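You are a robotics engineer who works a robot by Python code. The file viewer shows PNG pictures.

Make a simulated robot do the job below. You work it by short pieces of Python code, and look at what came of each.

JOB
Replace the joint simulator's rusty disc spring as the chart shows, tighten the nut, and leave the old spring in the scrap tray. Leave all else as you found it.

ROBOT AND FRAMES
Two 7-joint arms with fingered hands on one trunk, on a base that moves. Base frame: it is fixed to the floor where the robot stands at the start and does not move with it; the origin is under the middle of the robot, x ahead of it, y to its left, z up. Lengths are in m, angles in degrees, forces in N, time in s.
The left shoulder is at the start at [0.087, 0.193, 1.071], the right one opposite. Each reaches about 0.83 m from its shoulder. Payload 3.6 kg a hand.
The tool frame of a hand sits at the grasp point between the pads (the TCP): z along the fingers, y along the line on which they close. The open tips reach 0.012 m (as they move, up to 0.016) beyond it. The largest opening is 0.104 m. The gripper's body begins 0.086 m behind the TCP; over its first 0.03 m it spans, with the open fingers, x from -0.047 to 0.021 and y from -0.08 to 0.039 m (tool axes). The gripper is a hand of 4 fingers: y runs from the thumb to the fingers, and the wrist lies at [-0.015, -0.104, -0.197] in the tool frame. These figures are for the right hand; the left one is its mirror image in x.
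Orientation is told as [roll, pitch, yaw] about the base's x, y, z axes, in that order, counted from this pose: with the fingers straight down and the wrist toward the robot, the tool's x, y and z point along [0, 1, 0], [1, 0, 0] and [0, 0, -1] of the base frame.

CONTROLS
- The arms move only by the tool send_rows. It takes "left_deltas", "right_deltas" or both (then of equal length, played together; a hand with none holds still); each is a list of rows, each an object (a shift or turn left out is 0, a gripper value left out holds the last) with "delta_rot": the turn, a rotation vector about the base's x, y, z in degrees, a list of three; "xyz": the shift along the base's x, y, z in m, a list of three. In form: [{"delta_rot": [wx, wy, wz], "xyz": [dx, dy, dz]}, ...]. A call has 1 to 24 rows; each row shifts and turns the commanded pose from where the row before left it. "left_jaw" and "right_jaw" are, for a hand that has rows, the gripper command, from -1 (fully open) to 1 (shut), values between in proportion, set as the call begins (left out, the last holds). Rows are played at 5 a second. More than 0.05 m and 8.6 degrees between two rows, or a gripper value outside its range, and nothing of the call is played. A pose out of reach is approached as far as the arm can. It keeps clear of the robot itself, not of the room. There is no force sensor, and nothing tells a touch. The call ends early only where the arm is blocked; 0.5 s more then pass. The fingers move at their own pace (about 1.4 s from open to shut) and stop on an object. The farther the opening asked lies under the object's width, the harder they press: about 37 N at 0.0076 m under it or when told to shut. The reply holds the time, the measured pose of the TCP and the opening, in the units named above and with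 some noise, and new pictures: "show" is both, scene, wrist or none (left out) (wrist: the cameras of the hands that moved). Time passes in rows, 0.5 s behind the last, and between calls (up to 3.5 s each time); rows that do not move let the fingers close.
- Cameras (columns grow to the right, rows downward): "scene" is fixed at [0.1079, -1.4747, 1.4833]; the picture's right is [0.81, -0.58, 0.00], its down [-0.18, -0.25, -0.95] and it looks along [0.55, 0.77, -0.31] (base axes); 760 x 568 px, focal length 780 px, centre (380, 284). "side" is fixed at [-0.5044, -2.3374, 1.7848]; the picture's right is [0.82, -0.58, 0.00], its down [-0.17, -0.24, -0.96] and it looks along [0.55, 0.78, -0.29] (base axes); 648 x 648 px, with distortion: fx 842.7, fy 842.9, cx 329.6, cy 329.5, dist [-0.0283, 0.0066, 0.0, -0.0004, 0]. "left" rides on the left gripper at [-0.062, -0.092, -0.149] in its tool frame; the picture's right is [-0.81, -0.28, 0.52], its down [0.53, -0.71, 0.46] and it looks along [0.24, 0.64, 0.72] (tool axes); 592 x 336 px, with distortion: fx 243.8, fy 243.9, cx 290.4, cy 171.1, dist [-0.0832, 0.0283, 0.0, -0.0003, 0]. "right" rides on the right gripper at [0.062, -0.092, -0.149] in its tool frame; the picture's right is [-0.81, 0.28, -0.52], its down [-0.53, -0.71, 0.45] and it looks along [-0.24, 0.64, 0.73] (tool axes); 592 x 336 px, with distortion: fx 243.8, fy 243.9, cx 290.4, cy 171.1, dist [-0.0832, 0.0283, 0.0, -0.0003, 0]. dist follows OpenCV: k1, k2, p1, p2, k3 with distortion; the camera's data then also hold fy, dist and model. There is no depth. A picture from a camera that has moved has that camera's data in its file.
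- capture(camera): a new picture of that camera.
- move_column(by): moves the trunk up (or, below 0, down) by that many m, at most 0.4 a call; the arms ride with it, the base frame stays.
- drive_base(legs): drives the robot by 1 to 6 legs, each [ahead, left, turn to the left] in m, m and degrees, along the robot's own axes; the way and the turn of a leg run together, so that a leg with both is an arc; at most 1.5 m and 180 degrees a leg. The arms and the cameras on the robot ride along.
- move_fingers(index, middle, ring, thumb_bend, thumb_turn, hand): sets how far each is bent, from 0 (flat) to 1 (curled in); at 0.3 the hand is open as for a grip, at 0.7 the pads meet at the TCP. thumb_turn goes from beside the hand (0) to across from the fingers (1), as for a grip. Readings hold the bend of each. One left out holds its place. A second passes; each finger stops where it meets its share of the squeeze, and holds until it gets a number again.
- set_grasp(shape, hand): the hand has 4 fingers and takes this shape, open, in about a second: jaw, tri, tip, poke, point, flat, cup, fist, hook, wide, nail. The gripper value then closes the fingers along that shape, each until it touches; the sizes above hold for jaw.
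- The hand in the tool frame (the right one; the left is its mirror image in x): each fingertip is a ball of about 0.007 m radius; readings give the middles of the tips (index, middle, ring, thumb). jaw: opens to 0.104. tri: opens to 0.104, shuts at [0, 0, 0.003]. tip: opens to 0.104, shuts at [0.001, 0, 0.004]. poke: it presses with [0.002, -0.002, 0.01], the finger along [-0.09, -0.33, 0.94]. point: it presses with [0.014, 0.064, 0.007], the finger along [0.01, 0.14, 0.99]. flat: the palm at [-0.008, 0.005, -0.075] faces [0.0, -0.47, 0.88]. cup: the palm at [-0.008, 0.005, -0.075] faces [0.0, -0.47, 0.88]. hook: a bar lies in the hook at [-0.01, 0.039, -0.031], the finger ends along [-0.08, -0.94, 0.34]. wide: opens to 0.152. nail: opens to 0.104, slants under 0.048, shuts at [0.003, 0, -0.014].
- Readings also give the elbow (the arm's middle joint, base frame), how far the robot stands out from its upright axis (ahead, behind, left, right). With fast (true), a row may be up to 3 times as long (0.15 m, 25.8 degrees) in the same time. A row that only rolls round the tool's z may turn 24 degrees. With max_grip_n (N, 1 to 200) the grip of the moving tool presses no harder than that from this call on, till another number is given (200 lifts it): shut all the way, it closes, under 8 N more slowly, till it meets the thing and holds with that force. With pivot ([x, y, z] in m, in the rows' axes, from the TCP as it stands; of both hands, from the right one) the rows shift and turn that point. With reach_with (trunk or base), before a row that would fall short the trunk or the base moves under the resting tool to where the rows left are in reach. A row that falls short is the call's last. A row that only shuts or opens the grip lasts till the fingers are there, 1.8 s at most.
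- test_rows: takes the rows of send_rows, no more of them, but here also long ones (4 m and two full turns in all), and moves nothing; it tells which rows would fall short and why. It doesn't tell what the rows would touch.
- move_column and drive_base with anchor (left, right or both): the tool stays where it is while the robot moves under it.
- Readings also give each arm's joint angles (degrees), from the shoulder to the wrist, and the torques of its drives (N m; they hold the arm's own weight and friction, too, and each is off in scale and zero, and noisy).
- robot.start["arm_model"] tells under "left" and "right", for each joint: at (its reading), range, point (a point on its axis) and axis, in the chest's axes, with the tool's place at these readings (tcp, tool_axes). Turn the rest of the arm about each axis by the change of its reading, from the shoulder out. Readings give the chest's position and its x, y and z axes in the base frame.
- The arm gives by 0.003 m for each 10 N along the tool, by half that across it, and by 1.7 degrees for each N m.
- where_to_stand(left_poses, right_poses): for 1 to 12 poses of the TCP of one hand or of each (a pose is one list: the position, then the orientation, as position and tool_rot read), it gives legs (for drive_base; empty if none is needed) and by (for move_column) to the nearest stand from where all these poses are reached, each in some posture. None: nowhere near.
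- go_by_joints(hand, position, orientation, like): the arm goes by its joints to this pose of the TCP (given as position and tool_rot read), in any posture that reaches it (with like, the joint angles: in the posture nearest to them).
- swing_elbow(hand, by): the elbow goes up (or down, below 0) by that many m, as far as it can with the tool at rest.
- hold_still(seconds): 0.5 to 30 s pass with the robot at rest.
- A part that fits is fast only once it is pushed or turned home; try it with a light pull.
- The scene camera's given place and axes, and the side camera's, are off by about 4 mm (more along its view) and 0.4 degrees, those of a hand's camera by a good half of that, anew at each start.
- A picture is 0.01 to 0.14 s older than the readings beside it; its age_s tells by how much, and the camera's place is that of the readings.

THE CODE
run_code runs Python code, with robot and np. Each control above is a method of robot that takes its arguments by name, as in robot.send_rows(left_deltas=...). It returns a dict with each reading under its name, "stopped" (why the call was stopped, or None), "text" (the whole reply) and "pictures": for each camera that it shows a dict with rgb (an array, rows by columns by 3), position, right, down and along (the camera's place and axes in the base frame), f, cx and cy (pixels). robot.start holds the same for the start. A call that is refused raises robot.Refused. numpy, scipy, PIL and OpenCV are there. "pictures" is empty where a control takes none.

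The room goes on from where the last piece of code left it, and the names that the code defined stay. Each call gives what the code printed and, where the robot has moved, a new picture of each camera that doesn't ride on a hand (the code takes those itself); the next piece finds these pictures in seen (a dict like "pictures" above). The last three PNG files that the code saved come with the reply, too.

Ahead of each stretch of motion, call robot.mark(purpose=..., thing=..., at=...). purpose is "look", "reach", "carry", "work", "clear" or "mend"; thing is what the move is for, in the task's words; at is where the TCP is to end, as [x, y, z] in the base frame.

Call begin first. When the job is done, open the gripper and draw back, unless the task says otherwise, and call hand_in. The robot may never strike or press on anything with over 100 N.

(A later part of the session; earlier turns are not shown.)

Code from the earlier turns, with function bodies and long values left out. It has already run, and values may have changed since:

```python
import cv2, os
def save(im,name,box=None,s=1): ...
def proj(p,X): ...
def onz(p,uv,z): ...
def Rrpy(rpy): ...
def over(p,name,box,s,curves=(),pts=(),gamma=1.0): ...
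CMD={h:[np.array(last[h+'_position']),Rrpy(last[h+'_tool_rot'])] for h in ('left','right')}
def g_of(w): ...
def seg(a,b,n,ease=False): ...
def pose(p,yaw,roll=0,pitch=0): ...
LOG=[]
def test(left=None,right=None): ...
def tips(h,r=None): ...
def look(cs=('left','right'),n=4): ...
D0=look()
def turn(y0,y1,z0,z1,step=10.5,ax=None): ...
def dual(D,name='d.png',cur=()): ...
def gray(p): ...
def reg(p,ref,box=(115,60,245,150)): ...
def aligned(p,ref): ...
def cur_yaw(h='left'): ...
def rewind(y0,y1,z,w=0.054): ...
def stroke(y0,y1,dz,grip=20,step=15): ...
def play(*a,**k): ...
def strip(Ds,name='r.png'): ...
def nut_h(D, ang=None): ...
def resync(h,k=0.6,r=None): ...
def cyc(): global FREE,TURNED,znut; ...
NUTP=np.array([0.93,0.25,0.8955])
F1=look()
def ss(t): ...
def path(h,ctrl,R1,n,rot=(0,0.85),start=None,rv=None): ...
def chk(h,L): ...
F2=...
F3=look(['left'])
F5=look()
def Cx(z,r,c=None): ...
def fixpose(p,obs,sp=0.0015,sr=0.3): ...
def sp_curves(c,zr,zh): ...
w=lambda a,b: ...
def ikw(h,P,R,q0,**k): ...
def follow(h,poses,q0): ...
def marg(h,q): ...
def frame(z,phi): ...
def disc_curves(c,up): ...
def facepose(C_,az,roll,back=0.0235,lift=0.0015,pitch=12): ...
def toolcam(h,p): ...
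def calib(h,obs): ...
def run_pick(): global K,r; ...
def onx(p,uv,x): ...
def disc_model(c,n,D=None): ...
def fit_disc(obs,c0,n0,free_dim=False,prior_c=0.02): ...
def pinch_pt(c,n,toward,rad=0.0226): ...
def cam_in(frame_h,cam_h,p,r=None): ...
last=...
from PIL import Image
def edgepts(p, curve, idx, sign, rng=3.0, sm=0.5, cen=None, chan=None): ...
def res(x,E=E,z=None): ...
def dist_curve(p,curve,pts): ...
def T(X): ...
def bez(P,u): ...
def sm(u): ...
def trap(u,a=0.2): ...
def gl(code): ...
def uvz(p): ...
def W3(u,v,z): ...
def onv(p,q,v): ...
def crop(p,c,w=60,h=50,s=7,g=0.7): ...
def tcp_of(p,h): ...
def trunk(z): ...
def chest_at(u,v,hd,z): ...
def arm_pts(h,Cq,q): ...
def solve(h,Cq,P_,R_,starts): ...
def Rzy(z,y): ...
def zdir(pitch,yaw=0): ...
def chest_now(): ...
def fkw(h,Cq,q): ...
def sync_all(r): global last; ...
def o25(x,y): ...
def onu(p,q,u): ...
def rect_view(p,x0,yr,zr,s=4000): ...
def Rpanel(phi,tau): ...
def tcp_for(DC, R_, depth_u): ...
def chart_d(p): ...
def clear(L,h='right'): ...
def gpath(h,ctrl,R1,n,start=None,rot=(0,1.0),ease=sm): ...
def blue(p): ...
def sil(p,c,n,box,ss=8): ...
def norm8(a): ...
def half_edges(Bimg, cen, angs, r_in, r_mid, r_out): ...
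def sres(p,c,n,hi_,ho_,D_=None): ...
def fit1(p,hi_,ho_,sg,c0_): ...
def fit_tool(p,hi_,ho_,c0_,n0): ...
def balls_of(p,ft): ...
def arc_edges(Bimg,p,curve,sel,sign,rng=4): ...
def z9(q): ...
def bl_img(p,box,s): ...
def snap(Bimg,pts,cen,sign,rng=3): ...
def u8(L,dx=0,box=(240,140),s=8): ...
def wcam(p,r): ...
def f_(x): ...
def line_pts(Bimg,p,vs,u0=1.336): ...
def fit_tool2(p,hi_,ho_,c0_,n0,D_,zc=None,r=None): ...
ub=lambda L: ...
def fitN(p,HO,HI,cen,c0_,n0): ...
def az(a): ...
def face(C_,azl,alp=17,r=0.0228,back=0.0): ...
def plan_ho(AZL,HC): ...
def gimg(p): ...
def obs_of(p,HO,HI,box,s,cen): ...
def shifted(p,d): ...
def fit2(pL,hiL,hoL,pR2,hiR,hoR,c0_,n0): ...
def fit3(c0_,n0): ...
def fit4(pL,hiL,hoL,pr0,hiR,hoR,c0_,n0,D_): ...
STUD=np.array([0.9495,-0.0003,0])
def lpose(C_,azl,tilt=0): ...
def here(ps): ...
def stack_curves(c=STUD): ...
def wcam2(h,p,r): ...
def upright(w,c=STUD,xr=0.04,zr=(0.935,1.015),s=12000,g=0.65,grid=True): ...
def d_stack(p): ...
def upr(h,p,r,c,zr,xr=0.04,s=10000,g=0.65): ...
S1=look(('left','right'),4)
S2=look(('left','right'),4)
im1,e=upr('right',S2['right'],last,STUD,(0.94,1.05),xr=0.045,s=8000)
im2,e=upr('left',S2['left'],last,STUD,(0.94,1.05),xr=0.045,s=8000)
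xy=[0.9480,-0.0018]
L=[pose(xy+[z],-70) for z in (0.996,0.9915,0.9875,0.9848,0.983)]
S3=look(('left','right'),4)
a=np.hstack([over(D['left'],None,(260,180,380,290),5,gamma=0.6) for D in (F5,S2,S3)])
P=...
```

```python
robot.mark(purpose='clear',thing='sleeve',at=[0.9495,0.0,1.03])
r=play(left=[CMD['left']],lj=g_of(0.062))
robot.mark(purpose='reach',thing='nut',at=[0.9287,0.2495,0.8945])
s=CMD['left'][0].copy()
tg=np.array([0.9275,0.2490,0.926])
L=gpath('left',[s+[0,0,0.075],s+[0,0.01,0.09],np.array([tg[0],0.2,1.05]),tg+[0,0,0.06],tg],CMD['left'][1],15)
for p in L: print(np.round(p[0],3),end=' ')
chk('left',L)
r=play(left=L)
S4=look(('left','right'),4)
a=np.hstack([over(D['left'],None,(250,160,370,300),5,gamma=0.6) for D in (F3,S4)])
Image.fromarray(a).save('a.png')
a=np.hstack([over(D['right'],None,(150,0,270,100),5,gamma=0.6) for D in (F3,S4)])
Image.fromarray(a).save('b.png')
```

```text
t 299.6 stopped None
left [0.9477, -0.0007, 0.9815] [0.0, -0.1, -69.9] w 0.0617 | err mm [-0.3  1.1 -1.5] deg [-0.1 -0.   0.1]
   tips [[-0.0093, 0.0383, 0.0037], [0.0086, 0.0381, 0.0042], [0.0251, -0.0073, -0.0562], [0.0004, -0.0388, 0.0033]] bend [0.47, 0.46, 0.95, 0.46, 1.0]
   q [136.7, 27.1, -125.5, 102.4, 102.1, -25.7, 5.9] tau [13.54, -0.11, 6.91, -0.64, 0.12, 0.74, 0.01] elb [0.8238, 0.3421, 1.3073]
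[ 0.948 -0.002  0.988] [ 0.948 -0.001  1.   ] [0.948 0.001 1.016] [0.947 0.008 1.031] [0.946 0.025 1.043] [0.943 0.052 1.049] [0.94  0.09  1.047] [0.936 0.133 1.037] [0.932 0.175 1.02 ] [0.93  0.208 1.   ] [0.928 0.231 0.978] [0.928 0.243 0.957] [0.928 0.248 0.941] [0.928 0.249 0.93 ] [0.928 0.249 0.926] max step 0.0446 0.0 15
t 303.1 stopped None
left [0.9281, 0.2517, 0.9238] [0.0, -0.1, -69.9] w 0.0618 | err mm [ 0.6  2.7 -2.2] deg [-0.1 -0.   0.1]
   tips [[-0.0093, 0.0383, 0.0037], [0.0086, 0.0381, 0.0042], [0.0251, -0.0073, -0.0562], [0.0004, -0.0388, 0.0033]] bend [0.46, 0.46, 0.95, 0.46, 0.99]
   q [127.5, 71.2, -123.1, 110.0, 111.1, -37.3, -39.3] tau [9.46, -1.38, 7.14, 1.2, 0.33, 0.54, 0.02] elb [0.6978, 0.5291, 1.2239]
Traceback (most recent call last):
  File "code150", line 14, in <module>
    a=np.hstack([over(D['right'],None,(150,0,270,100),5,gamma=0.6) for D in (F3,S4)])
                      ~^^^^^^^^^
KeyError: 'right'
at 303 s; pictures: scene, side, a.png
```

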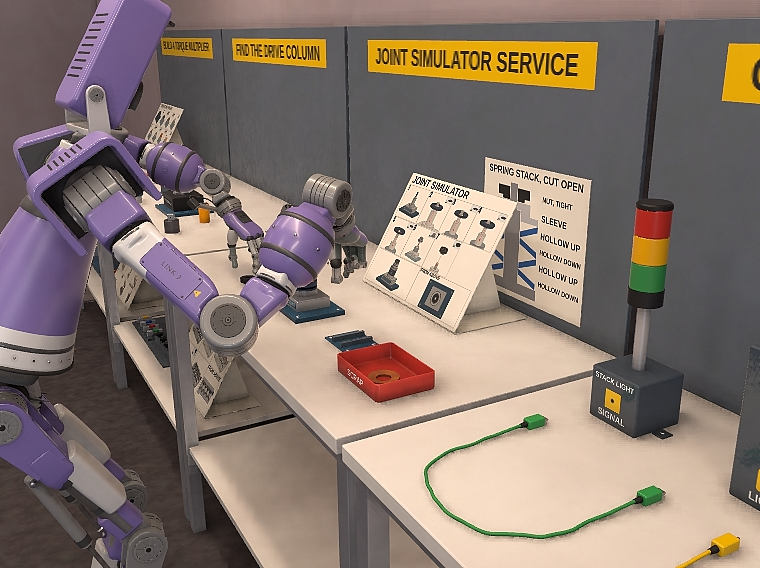

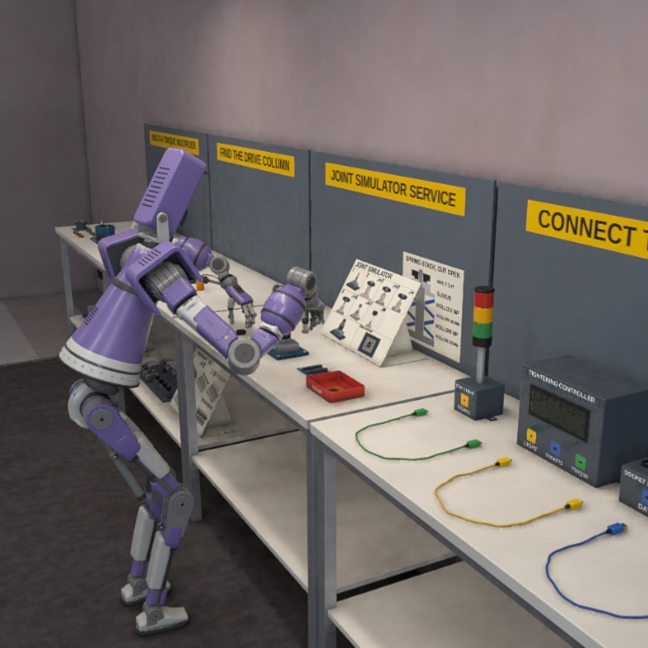

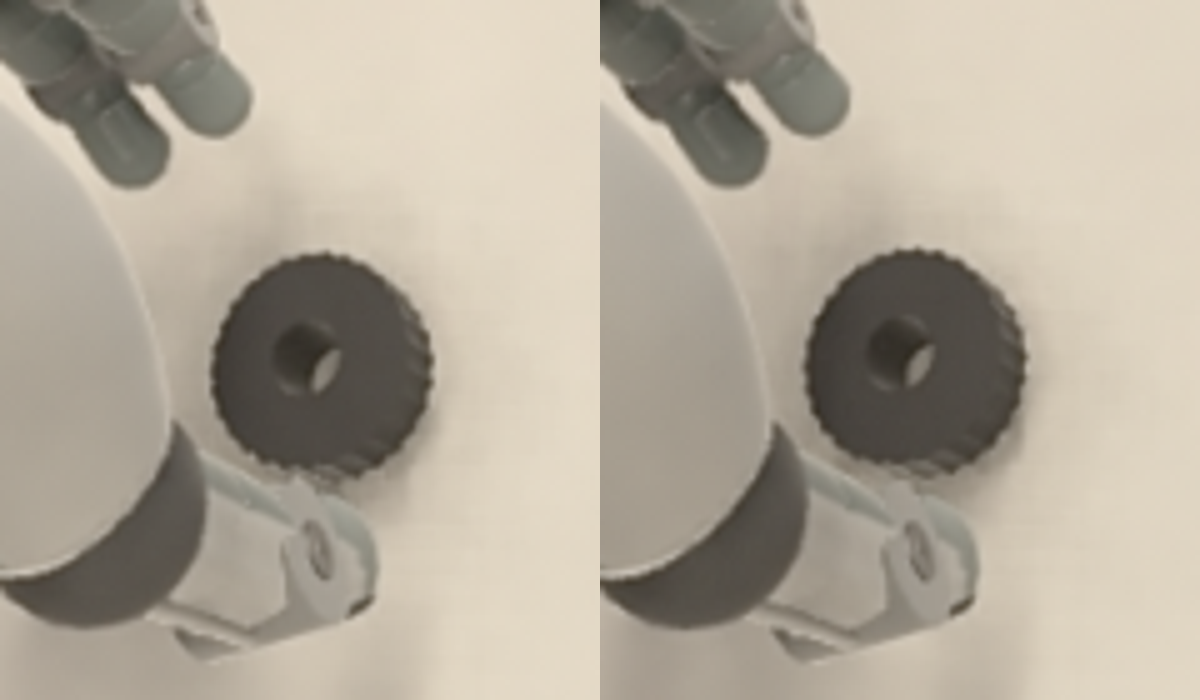

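```python
robot.mark(purpose='reach',thing='nut',at=[0.9287,0.2495,0.8945])
tg=np.array([0.9280,0.2478,0.8972])
L=seg(CMD['left'],[tg,CMD['left'][1]],4,ease=True)
r=play(left=L)
r=play(left=[CMD['left']],lj=1.0,max_grip_n=15)
S5=look(('left','right'),4)
a=np.hstack([over(D['left'],None,(250,160,370,300),5,gamma=0.6) for D in (F1,F2,S5)])
Image.fromarray(a).save('a.png')
a=np.hstack([over(D['right'],None,(150,0,270,100),5,gamma=0.6) for D in (D0,S5)])
Image.fromarray(a).save('b.png')
```

```text
t 304.4 stopped None
left [0.9278, 0.2489, 0.8964] [0.0, -0.1, -69.9] w 0.0618 | err mm [-0.2  1.1 -0.8] deg [-0.1 -0.   0.1]
   tips [[-0.0093, 0.0383, 0.0037], [0.0086, 0.0381, 0.0042], [0.0251, -0.0073, -0.0562], [0.0004, -0.0388, 0.0033]] bend [0.46, 0.46, 0.95, 0.46, 0.99]
   q [123.0, 69.7, -123.2, 108.4, 110.5, -33.3, -41.0] tau [9.6, -0.83, 6.93, 1.24, 0.44, 0.52, 0.0] elb [0.707, 0.524, 1.2146]
t 306.1 stopped None
left [0.9278, 0.2488, 0.8964] [0.0, -0.1, -69.9] w 0.0309 | err mm [-0.2  1.  -0.8] deg [-0.1 -0.   0.1]
   tips [[-0.0083, 0.0193, 0.004], [0.0084, 0.0221, 0.0047], [0.0255, -0.0072, -0.0573], [0.0005, -0.0246, 0.0029]] bend [0.6, 0.58, 0.96, 0.57, 1.0]
   q [122.9, 69.7, -123.2, 108.4, 110.5, -33.3, -41.0] tau [9.16, -0.81, 7.12, 1.07, 0.48, 0.52, -0.03] elb [0.707, 0.524, 1.2146]
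at 306 s; pictures: scene, side, a.png, b.png
```

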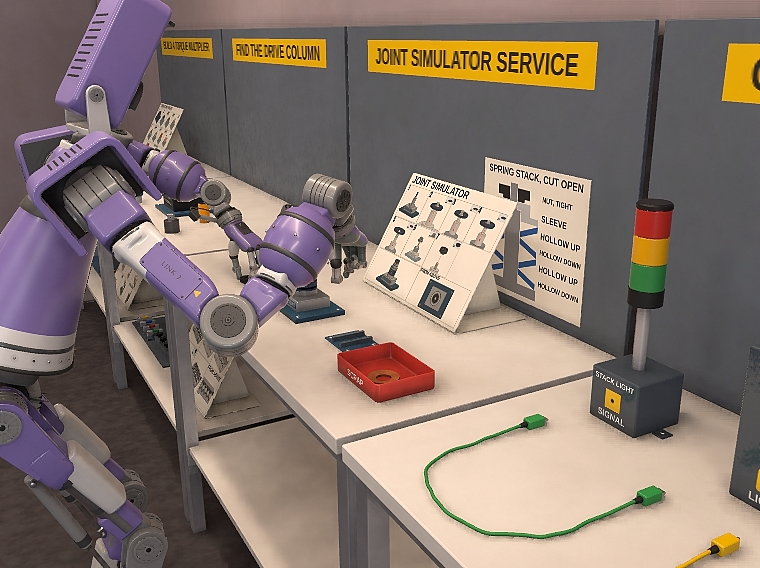

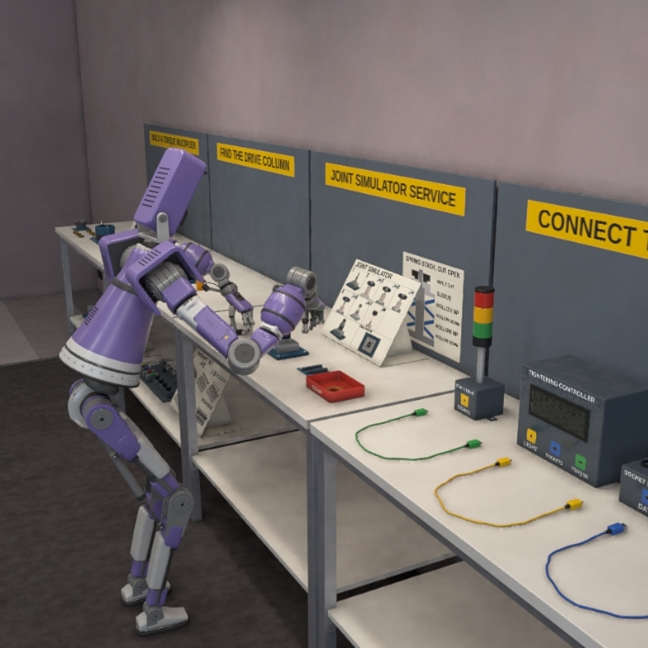

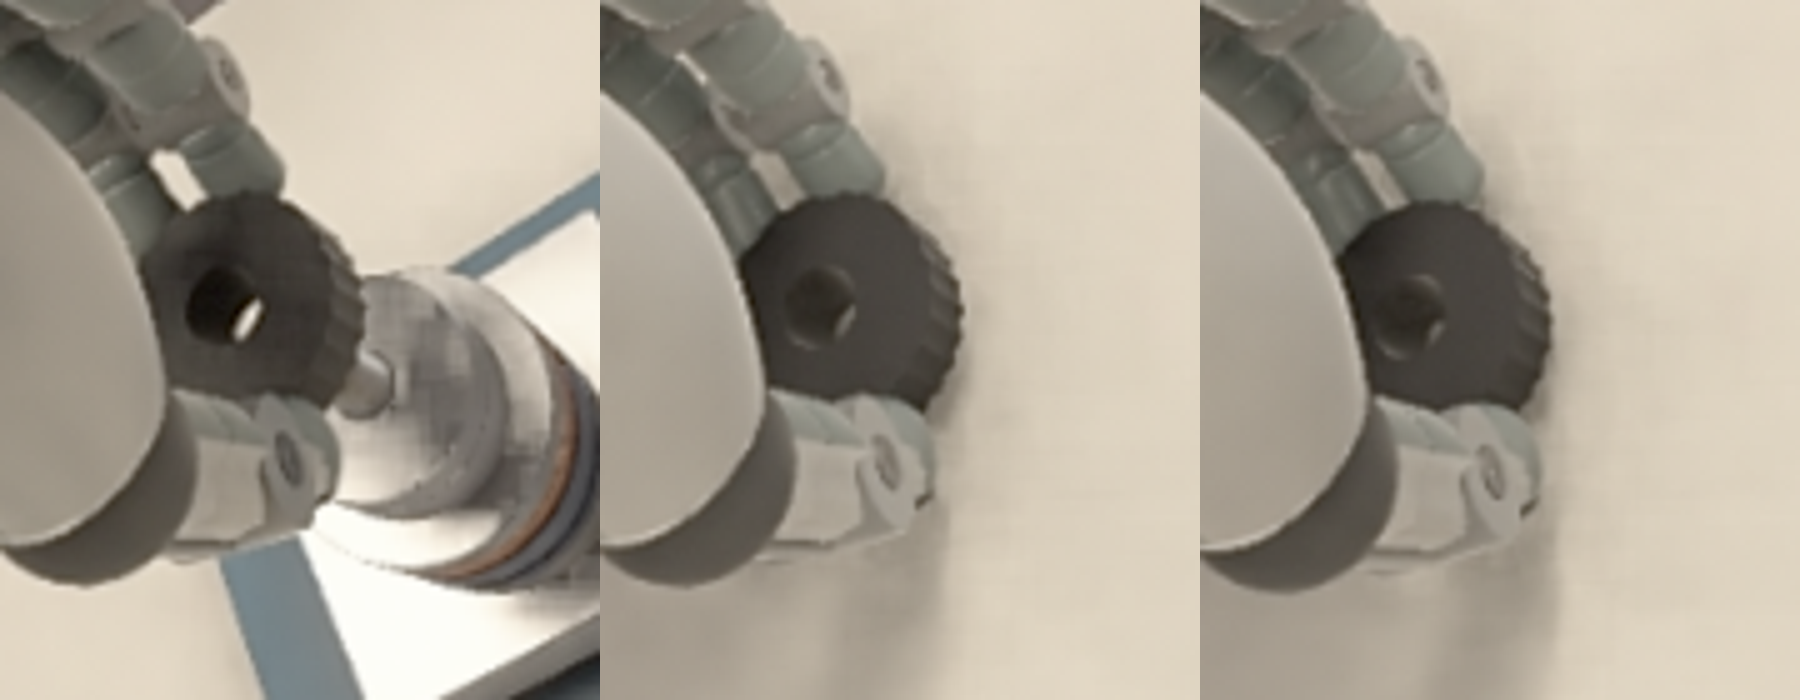

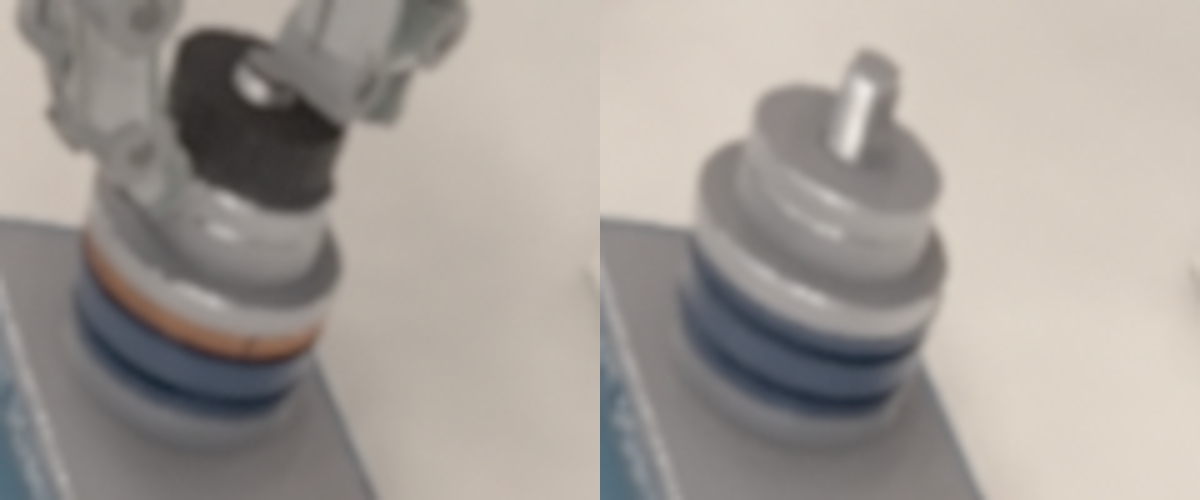

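```python
robot.mark(purpose='carry',thing='nut',at=[0.9498,-0.0005,1.008])
s=CMD['left'][0].copy()
tg=np.array([0.9490,-0.0010,1.030])
L=gpath('left',[s+[0,0,0.07],np.array([s[0],0.22,1.07]),np.array([tg[0],0.03,1.09]),tg+[0,0,0.04],tg],pose(tg,80)[1],24,rot=(0.03,0.97))
for p in L: print(np.round(p[0],3),end=' ')
chk('left',L)
t=test(left=L)
if t.startswith('every row'):
    r=play(left=L)
    S6=look(('left','right'),4)
    im1,e=upr('right',S6['right'],last,STUD,(0.94,1.05),xr=0.045,s=8000); print(e)
    im2,e=upr('left',S6['left'],last,STUD,(0.94,1.05),xr=0.045,s=8000); print(e)
    Image.fromarray(np.hstack([im1,im2])).save('a.png')
    a=np.hstack([over(D['left'],None,(250,160,370,300),5,gamma=0.6) for D in (F1,S5,S6)])
    Image.fromarray(a).save('b.png')
```

```text
[0.928 0.248 0.899] [0.928 0.248 0.904] [0.928 0.247 0.913] [0.928 0.246 0.924] [0.928 0.243 0.939] [0.929 0.237 0.956] [0.929 0.228 0.974] [0.93  0.215 0.993] [0.932 0.197 1.012] [0.934 0.176 1.028] [0.936 0.151 1.042] [0.939 0.124 1.054] [0.941 0.098 1.061] [0.943 0.073 1.065] [0.945 0.051 1.066] [0.947 0.033 1.065] [0.948 0.02  1.061] [0.948 0.01  1.056] [0.949 0.004 1.05 ] [0.949 0.001 1.044] [ 0.949 -0.     1.038] [ 0.949 -0.001  1.034] [ 0.949 -0.001  1.031] [ 0.949 -0.001  1.03 ] max step 0.0289 8.31 24
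every row is in reach
left fingertips at the last pose, as now bent (base frame): [[0.962, 0.019, 1.025], [0.945, 0.024, 1.025], [0.924, -0.002, 1.086], [0.945, -0.024, 1.026]]
t 311.4 stopped None
left [0.9475, 0.0009, 1.0296] [0.0, 0.1, 79.8] w 0.03 | err mm [-1.5  1.9 -0.4] deg [-0.1  0.  -0.2]
   tips [[-0.0083, 0.0193, 0.004], [0.0084, 0.0221, 0.0047], [0.0247, -0.0042, -0.0654], [-0.0025, -0.0241, 0.0032]] bend [0.6, 0.59, 1.0, 0.57, 1.0]
   q [126.7, -2.9, -104.8, 71.6, 92.9, -114.0, 156.9] tau [14.84, 1.23, 6.07, -0.45, -0.24, -1.01, 0.04] elb [0.8355, 0.1762, 1.2712]
[ 0.83227068 -0.55436947  0.        ]
[0.91941833 0.39328099 0.        ]
at 311 s; pictures: scene, side, a.png, b.png
```

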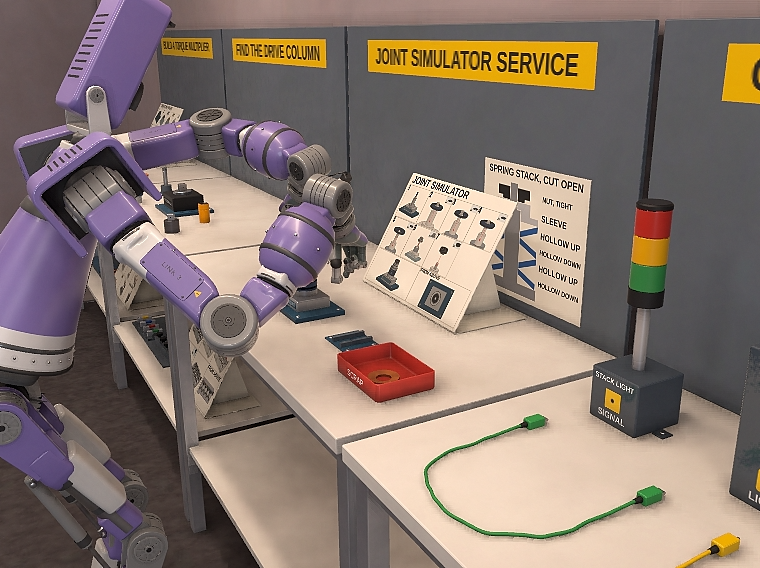

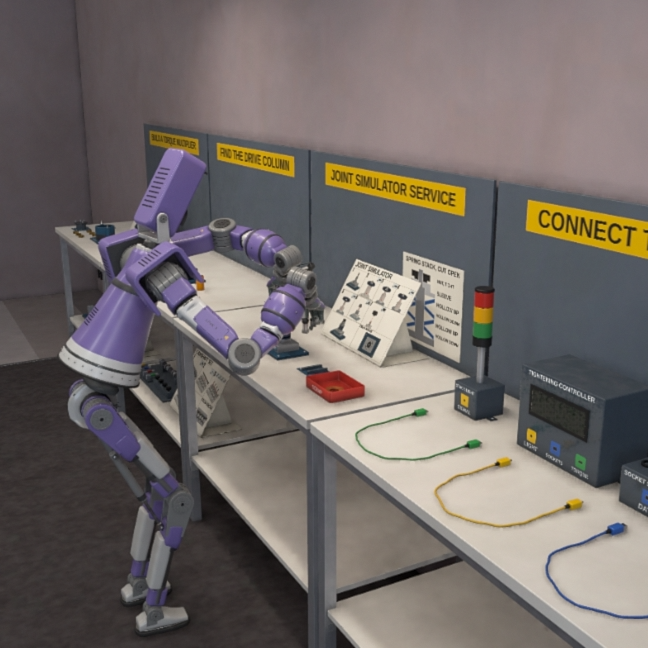

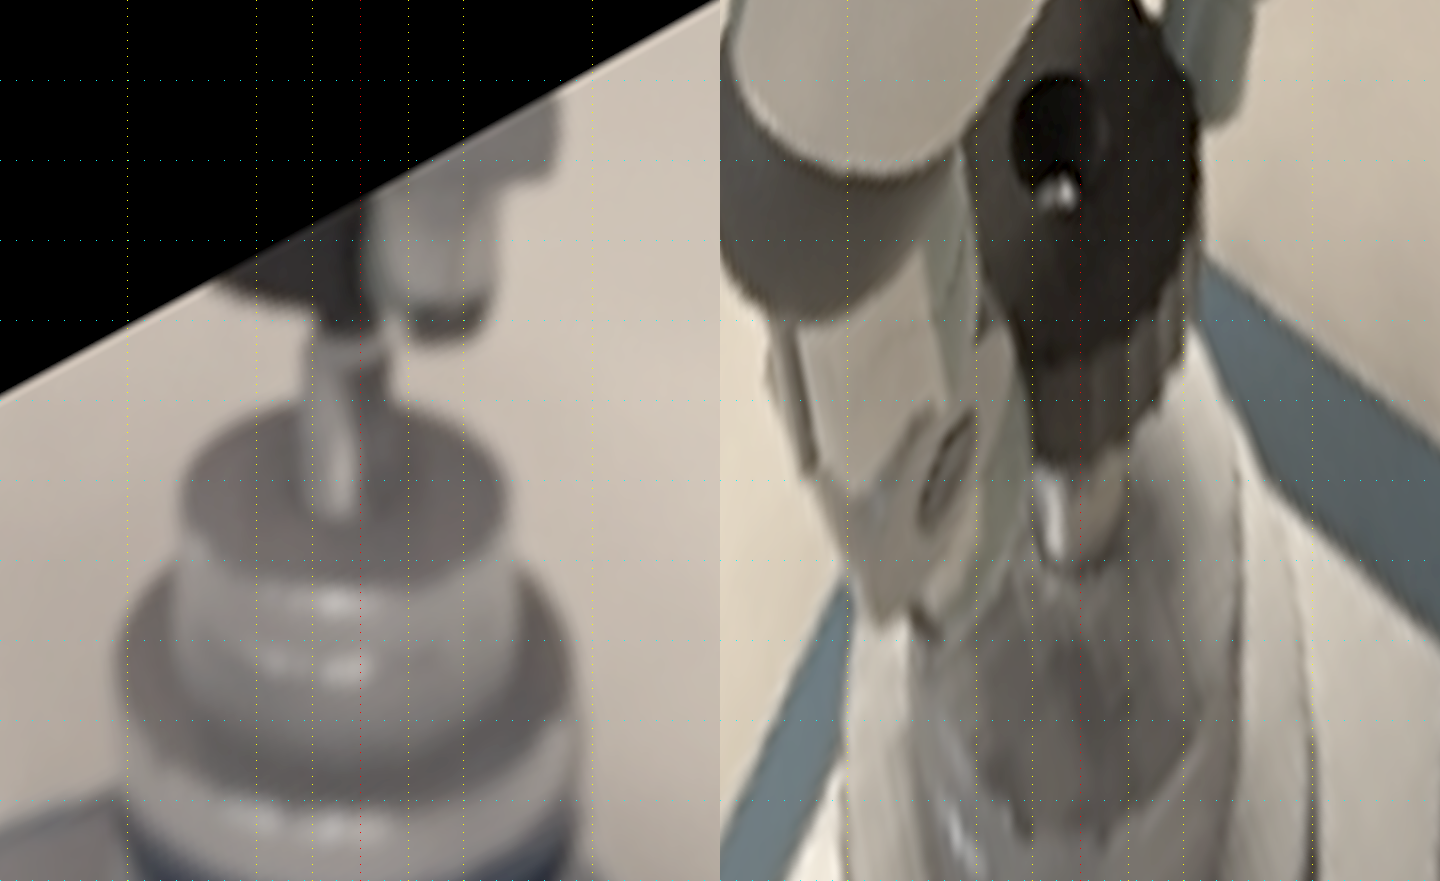

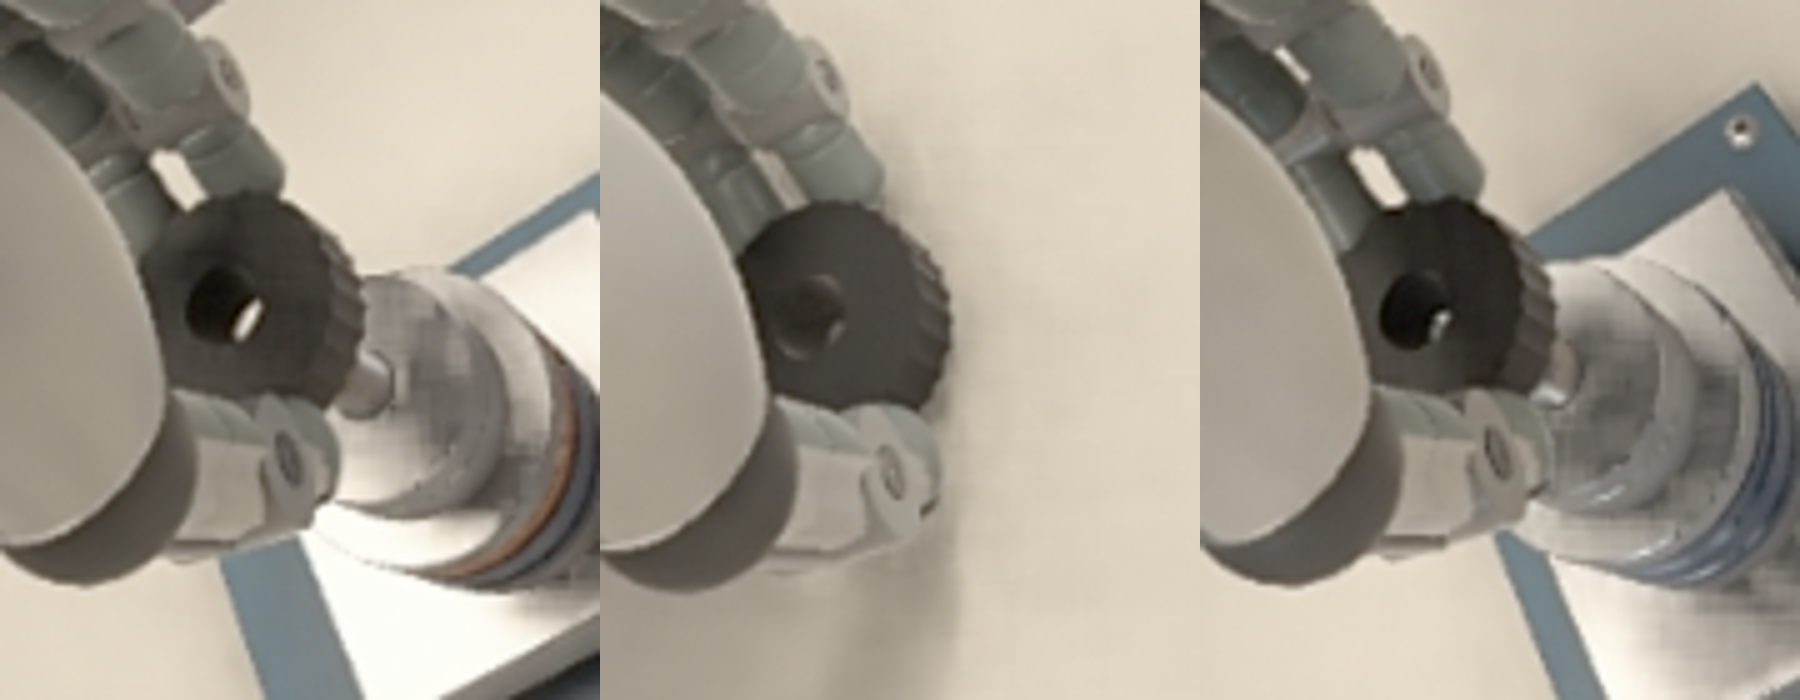

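```python
def ovw(h,D,r,box,s,curves,gamma=0.45):
    w=wcam2(h,D[h],r); im=255*(np.clip(w['rgb'],0,255)/255.)**gamma
    I=Image.fromarray(im.astype('uint8')).crop(box); I=np.array(I.resize((int(I.width*s),int(I.height*s)),Image.BICUBIC))
    cols=[(255,0,0),(0,255,0),(0,255,255),(255,255,0),(255,0,255),(255,255,255)]
    for i,cv in enumerate(curves):
        uv=(proj(w,cv)+0.5-np.array(box[:2]))*s
        for u in uv: cv2.circle(I,(int(u[0]),int(u[1])),1,cols[i%6],-1)
    return I
def ring(c,rad,n=48): 
    a=np.linspace(0,2*np.pi,n,endpoint=False); return np.array(c)+rad*np.stack([np.cos(a),np.sin(a),0*a],1)
rS4,rS5,rS6=LOG[-4],LOG[-2],LOG[-1]
print(rS4['left_position'],rS5['left_position'],rS6['left_position'])
def pix(x,y,box=(250,160),s=5): return (x/s+box[0]-0.5,y/s+box[1]-0.5)
res={}
for nm,D,r,px,dz in (('S5',S5,rS5,pix(210,316),0.8955-rS5['left_position'][2]),('S6',S6,rS6,pix(214,310),0.8955-rS5['left_position'][2]),('F1',F1,LOG[18],pix(224,305),0.0),('F2',F2,LOG[19],pix(220,308),0.0)):
    w=wcam2('left',D['left'],r); z=r['left_position'][2]+dz
    X_=onz(w,px,z); X_=np.array(X_).ravel(); res[nm]=X_
    print(nm,np.round(X_,4),'tool',np.round(Rrpy(r['left_tool_rot']).T@(X_-np.array(r['left_position']))*1000,1))
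box=(265,190,335,260)
ims=[]
for nm,D,r in (('F1',F1,LOG[18]),('S5',S5,rS5),('S6',S6,rS6)):
    c=res[nm]; ims.append(ovw('left',D,r,box,9,[ring(c,0.018),ring(c-[0,0,0.0155],0.018),ring(c,0.006,24),ring(c-[0,0,0.0155],0.006,24)]))
Image.fromarray(np.hstack(ims)).save('a.png')
```

```text
[0.9281, 0.2517, 0.9238] [0.9278, 0.2488, 0.8964] [0.9475, 0.0009, 1.0296]
S5 [0.9306 0.2501 0.8955] tool [ 3.1 -0.2  0.9]
S6 [0.9454 0.0016 1.0287] tool [2.2 0.3 0.9]
F1 [0.9512 0.0006 1.0356] tool [-0.  -0.3 -0. ]
F2 [0.9293 0.2502 0.8943] tool [ 0.8 -0.4 -0. ]
at 311 s; pictures: a.png
```

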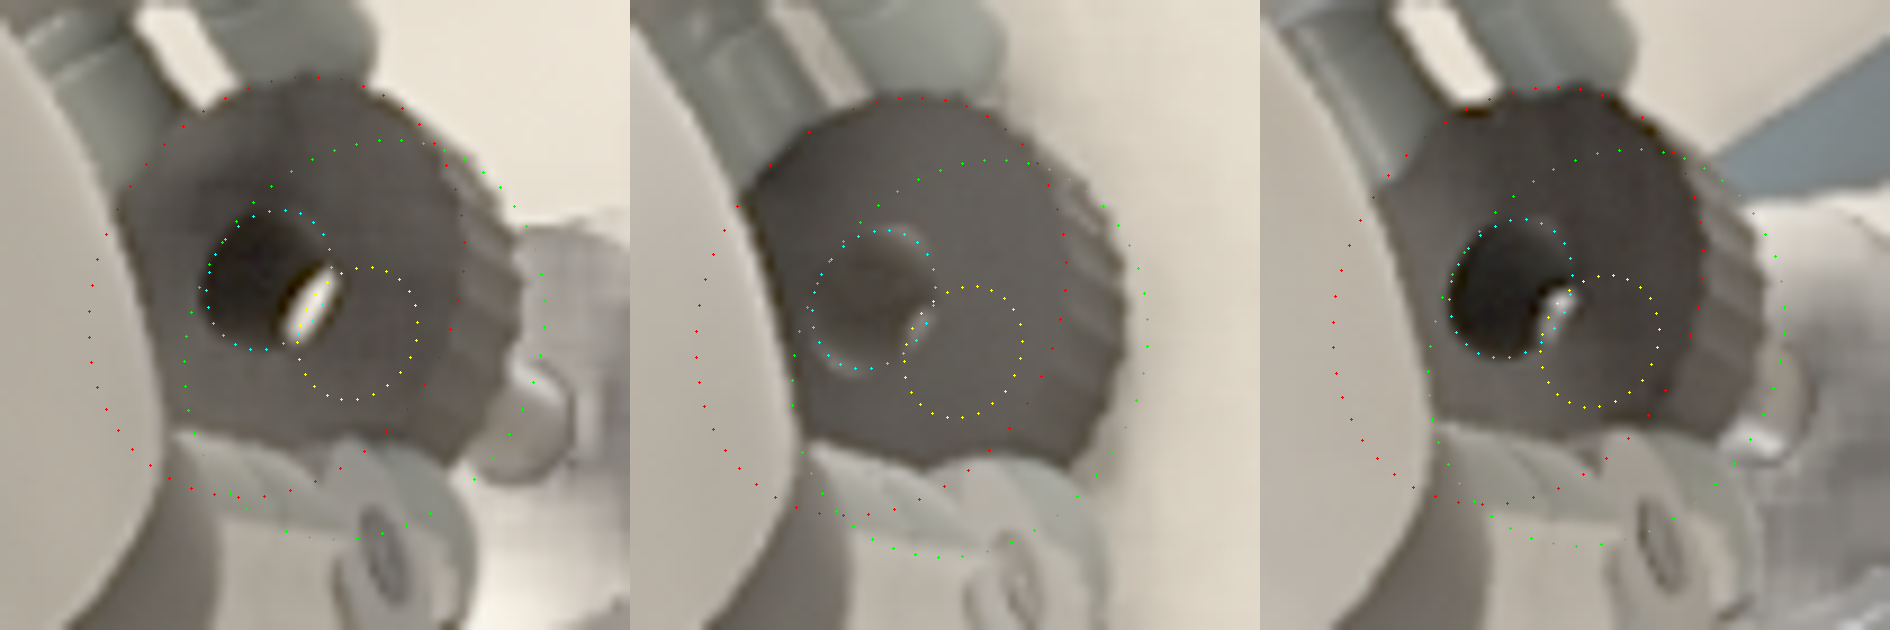

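```python
st=np.array([0.9495,-0.0003,0])
c=res['S6']
cur=[ring(st+[0,0,0.9845],0.0205),ring(st+[0,0,0.9845],0.006,24),ring(st+[0,0,1.0045],0.005,24),ring(c-[0,0,0.014],0.018),ring(st+[0,0,0.956],0.029)]
a=ovw('left',S6,rS6,(280,190,390,290),8,cur,gamma=0.7)
b=ovw('right',S6,rS6,(160,0,240,80),10,cur,gamma=0.6)
Image.fromarray(np.hstack([a,b])).save('a.png')
c1=res['F1']
cur=[ring(st+[0,0,0.9845],0.0205),ring(st+[0,0,0.9845],0.006,24),ring(st+[0,0,1.0045],0.005,24),ring(c1-[0,0,0.014],0.018),ring(st+[0,0,0.956],0.029)]
a=ovw('left',F1,LOG[18],(280,190,390,290),8,cur,gamma=0.7)
Image.fromarray(a).save('b.png')
```

```text
at 311 s; pictures: a.png, b.png
```

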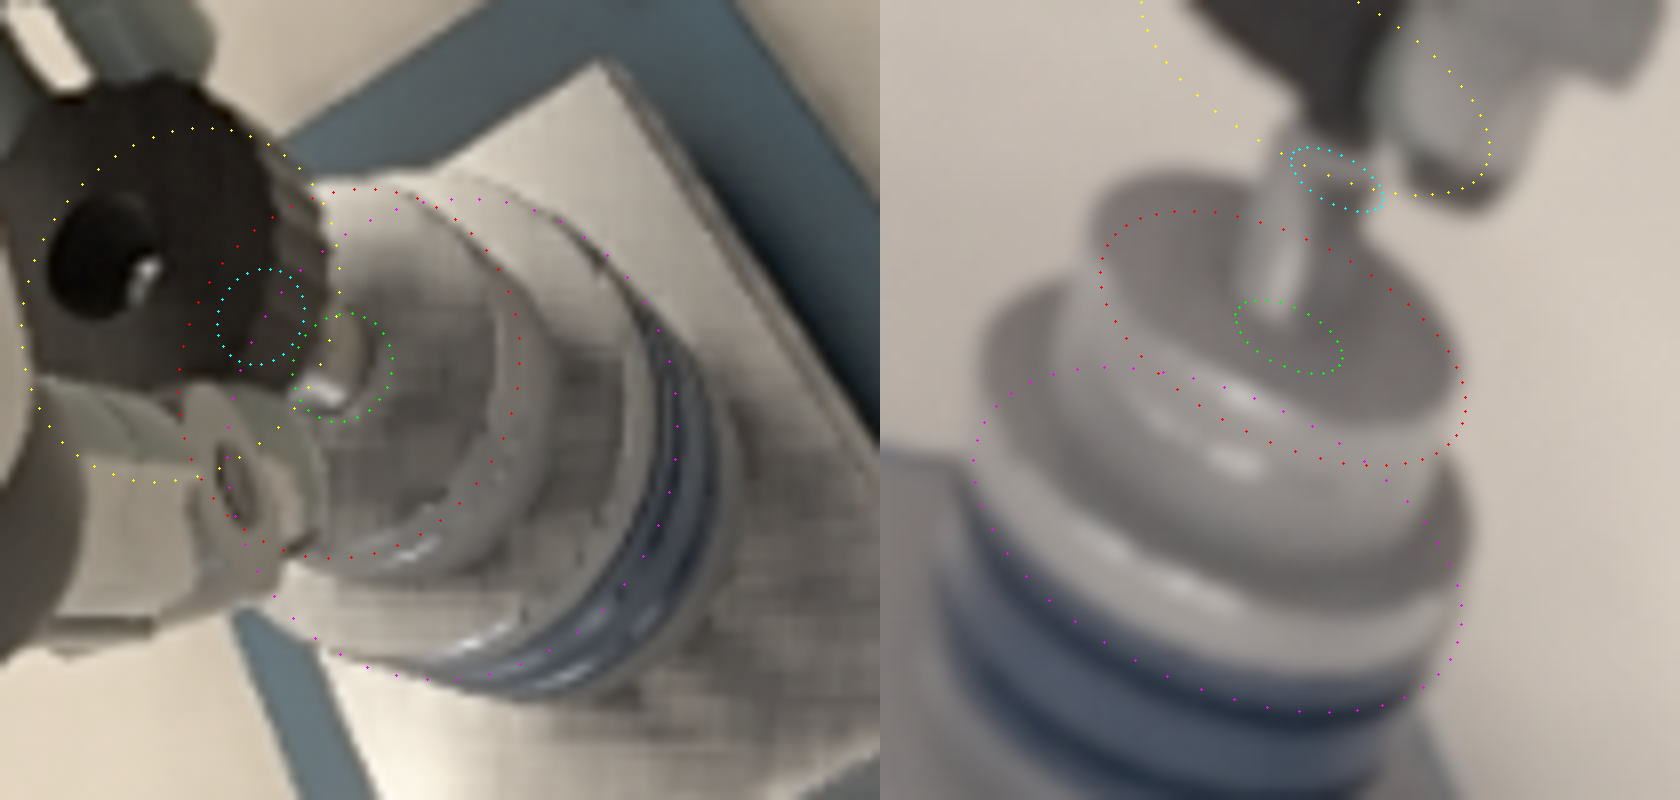

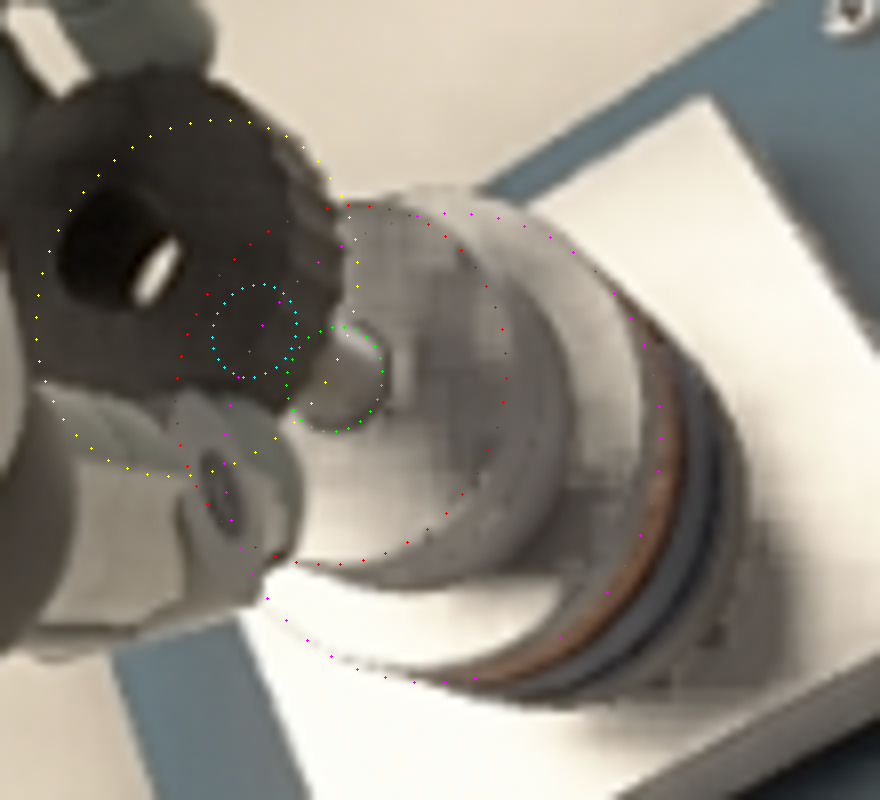

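```python
robot.mark(purpose='carry',thing='nut',at=[0.9515,-0.0005,1.0085])
L=[pose([0.9505,-0.0009,1.0275],80),pose([0.9516,-0.0009,1.025],80),pose([0.9518,-0.0009,1.023],80)]
r=play(left=L)
S7=look(('left','right'),4); rS7=last
im1,e=upr('right',S7['right'],last,STUD,(0.94,1.05),xr=0.045,s=8000); print(e)
im2,e=upr('left',S7['left'],last,STUD,(0.94,1.05),xr=0.045,s=8000,g=0.5); print(e)
Image.fromarray(np.hstack([im1,im2])).save('a.png')
w=wcam2('left',S7['left'],last); c=np.array(onz(w,pix(214,310),last['left_position'][2]-0.002)).ravel(); print(c)
cur=[ring(st+[0,0,0.9845],0.0205),ring(st+[0,0,0.9845],0.006,24),ring(st+[0,0,1.0045],0.005,24),ring(c-[0,0,0.014],0.018),ring(st+[0,0,0.956],0.029),ring(c,0.006,24)]
a=ovw('left',S7,rS7,(270,190,380,290),8,cur,gamma=0.6)
Image.fromarray(a).save('b.png')
```

```text
t 312.4 stopped None
left [0.9525, -0.0002, 1.0218] [0.1, 0.1, 79.8] w 0.0297 | err mm [ 0.7  0.7 -1.2] deg [-0.1  0.1 -0.2]
   tips [[-0.0083, 0.0193, 0.004], [0.0084, 0.0221, 0.0047], [0.0247, -0.0042, -0.0654], [-0.0013, -0.0243, 0.0027]] bend [0.6, 0.59, 1.0, 0.57, 1.0]
   q [123.8, -2.9, -103.2, 70.4, 89.8, -114.9, 156.3] tau [15.32, 0.91, 5.89, 0.03, -0.27, -1.09, 0.03] elb [0.838, 0.1724, 1.2587]
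[ 0.83204894 -0.55470223  0.        ]
[0.90305002 0.42953541 0.        ]
[0.95009366 0.00123944 1.0198    ]
at 312 s; pictures: scene, side, a.png, b.png
```

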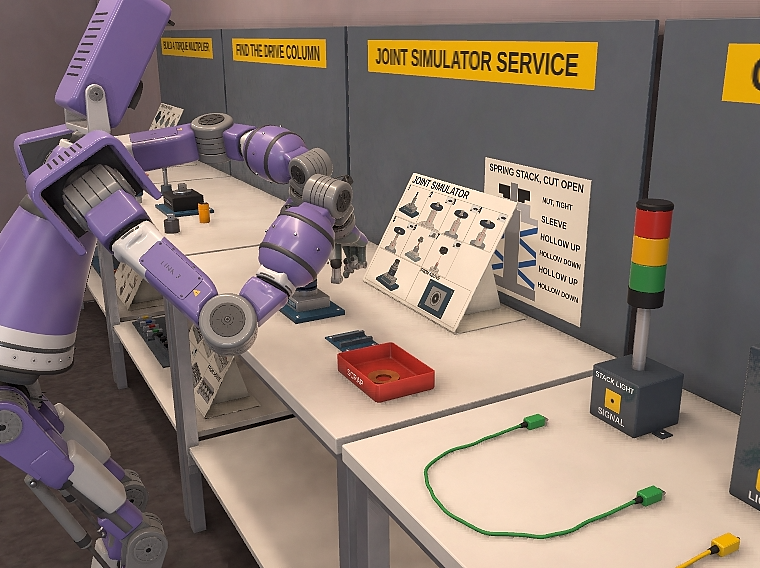

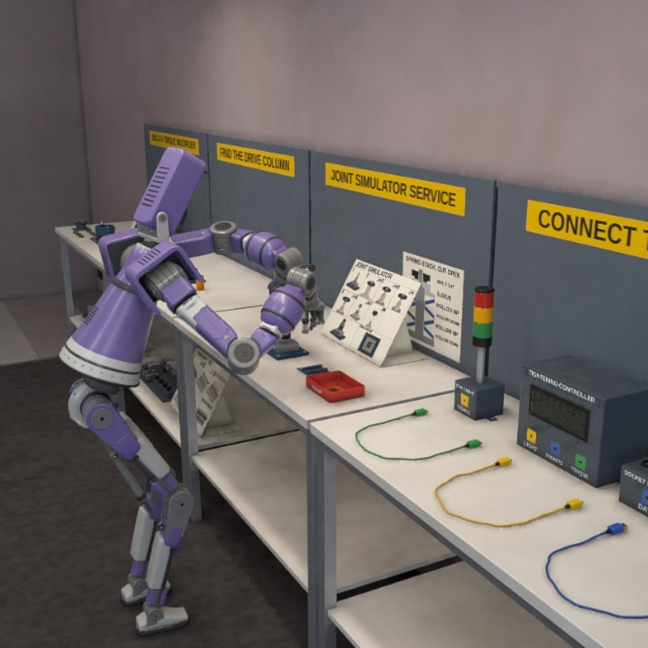

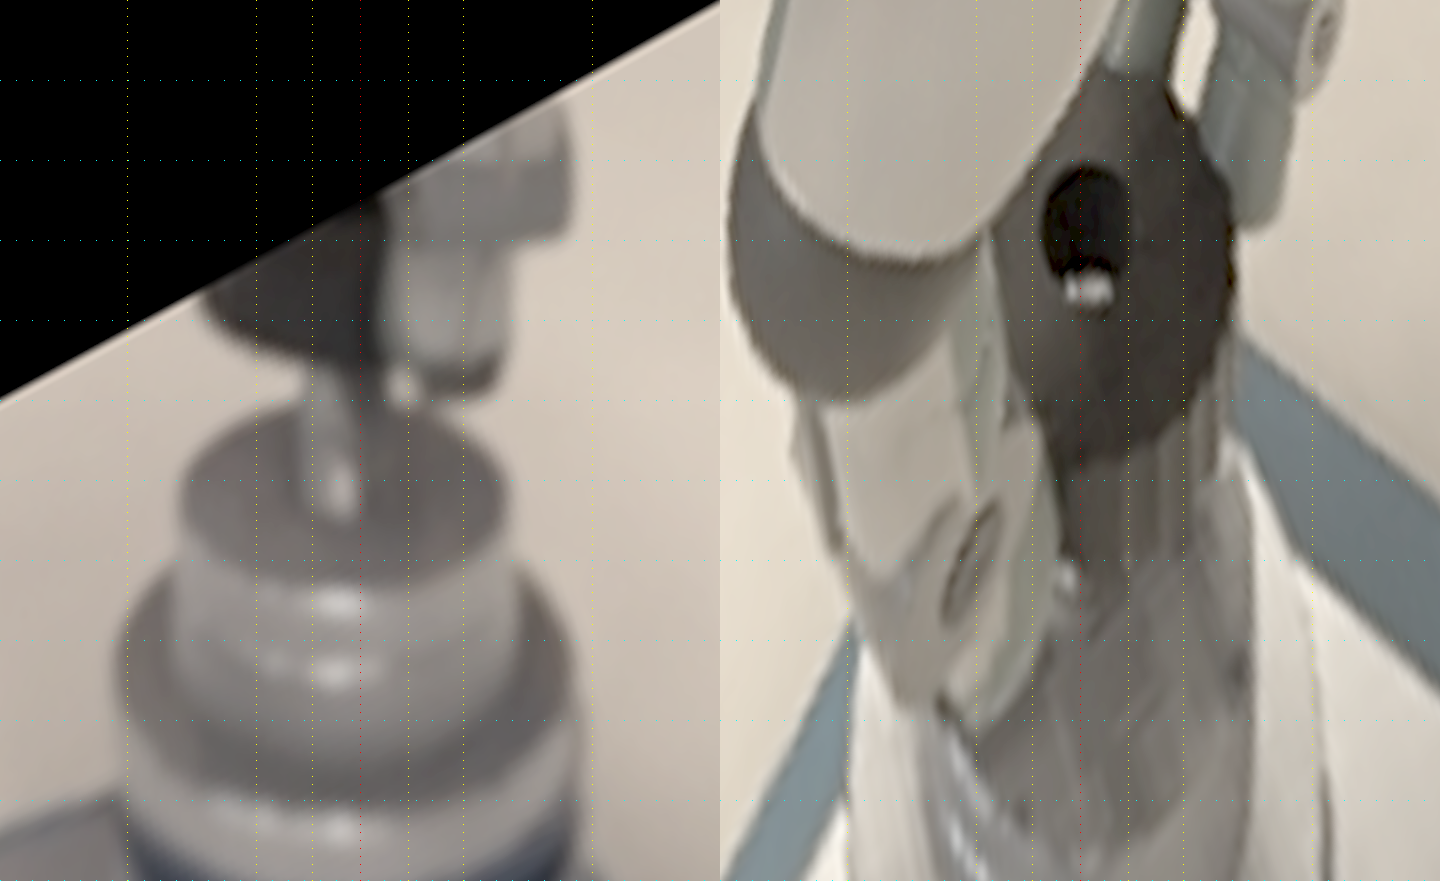

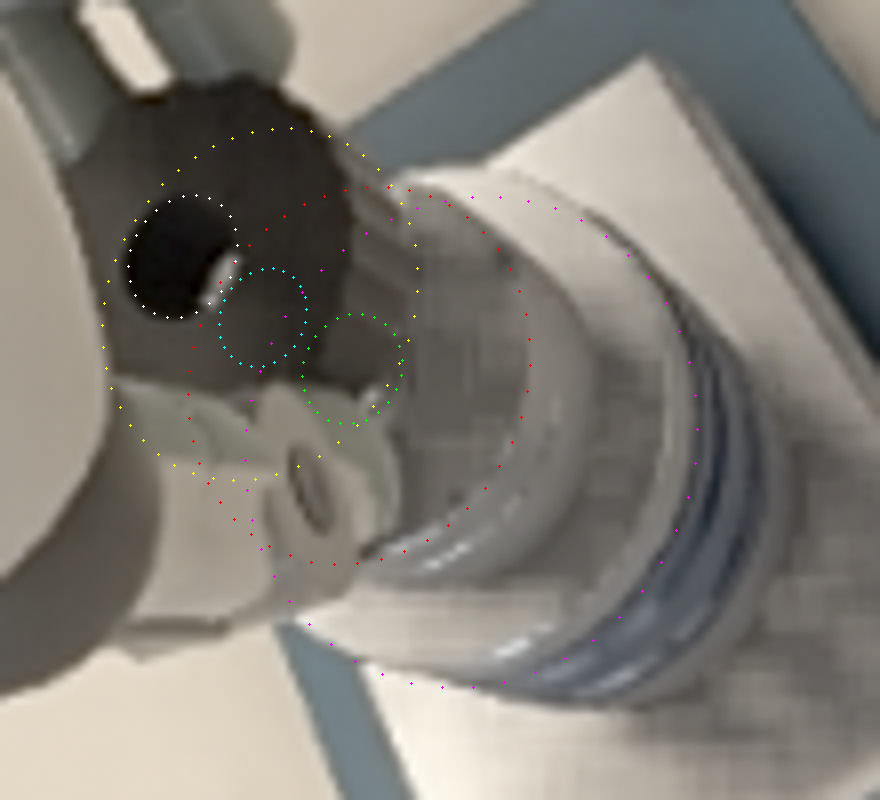

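```python
robot.mark(purpose='carry',thing='nut',at=[0.9515,-0.0005,1.0085])
L=[pose([0.9518,-0.0011,z],80) for z in (1.0205,1.018,1.015,1.012,1.0095)]
r=play(left=L)
S8=look(('left','right'),4); rS8=last
im1,e=upr('right',S8['right'],last,STUD,(0.94,1.05),xr=0.045,s=8000)
im2,e=upr('left',S8['left'],last,STUD,(0.94,1.05),xr=0.045,s=8000,g=0.5)
Image.fromarray(np.hstack([im1,im2])).save('a.png')
a=np.hstack([over(D['left'],None,(260,180,350,270),7,gamma=0.55) for D in (S7,S8)])
Image.fromarray(a).save('b.png')
```

```text
t 313.8 stopped None
left [0.9523, -0.0012, 1.0084] [0.0, 0.1, 79.6] w 0.0302 | err mm [ 0.5 -0.1 -1.1] deg [-0.1  0.  -0.4]
   tips [[-0.0097, 0.0201, 0.0028], [0.0084, 0.0221, 0.0047], [0.0247, -0.0042, -0.0654], [-0.0013, -0.0243, 0.0027]] bend [0.61, 0.59, 1.0, 0.57, 1.0]
   q [122.4, -3.0, -103.8, 70.2, 88.8, -113.9, 156.6] tau [15.0, 0.9, 5.32, -0.49, -0.59, -1.19, 0.03] elb [0.8377, 0.1706, 1.2511]
at 314 s; pictures: scene, side, a.png, b.png
```

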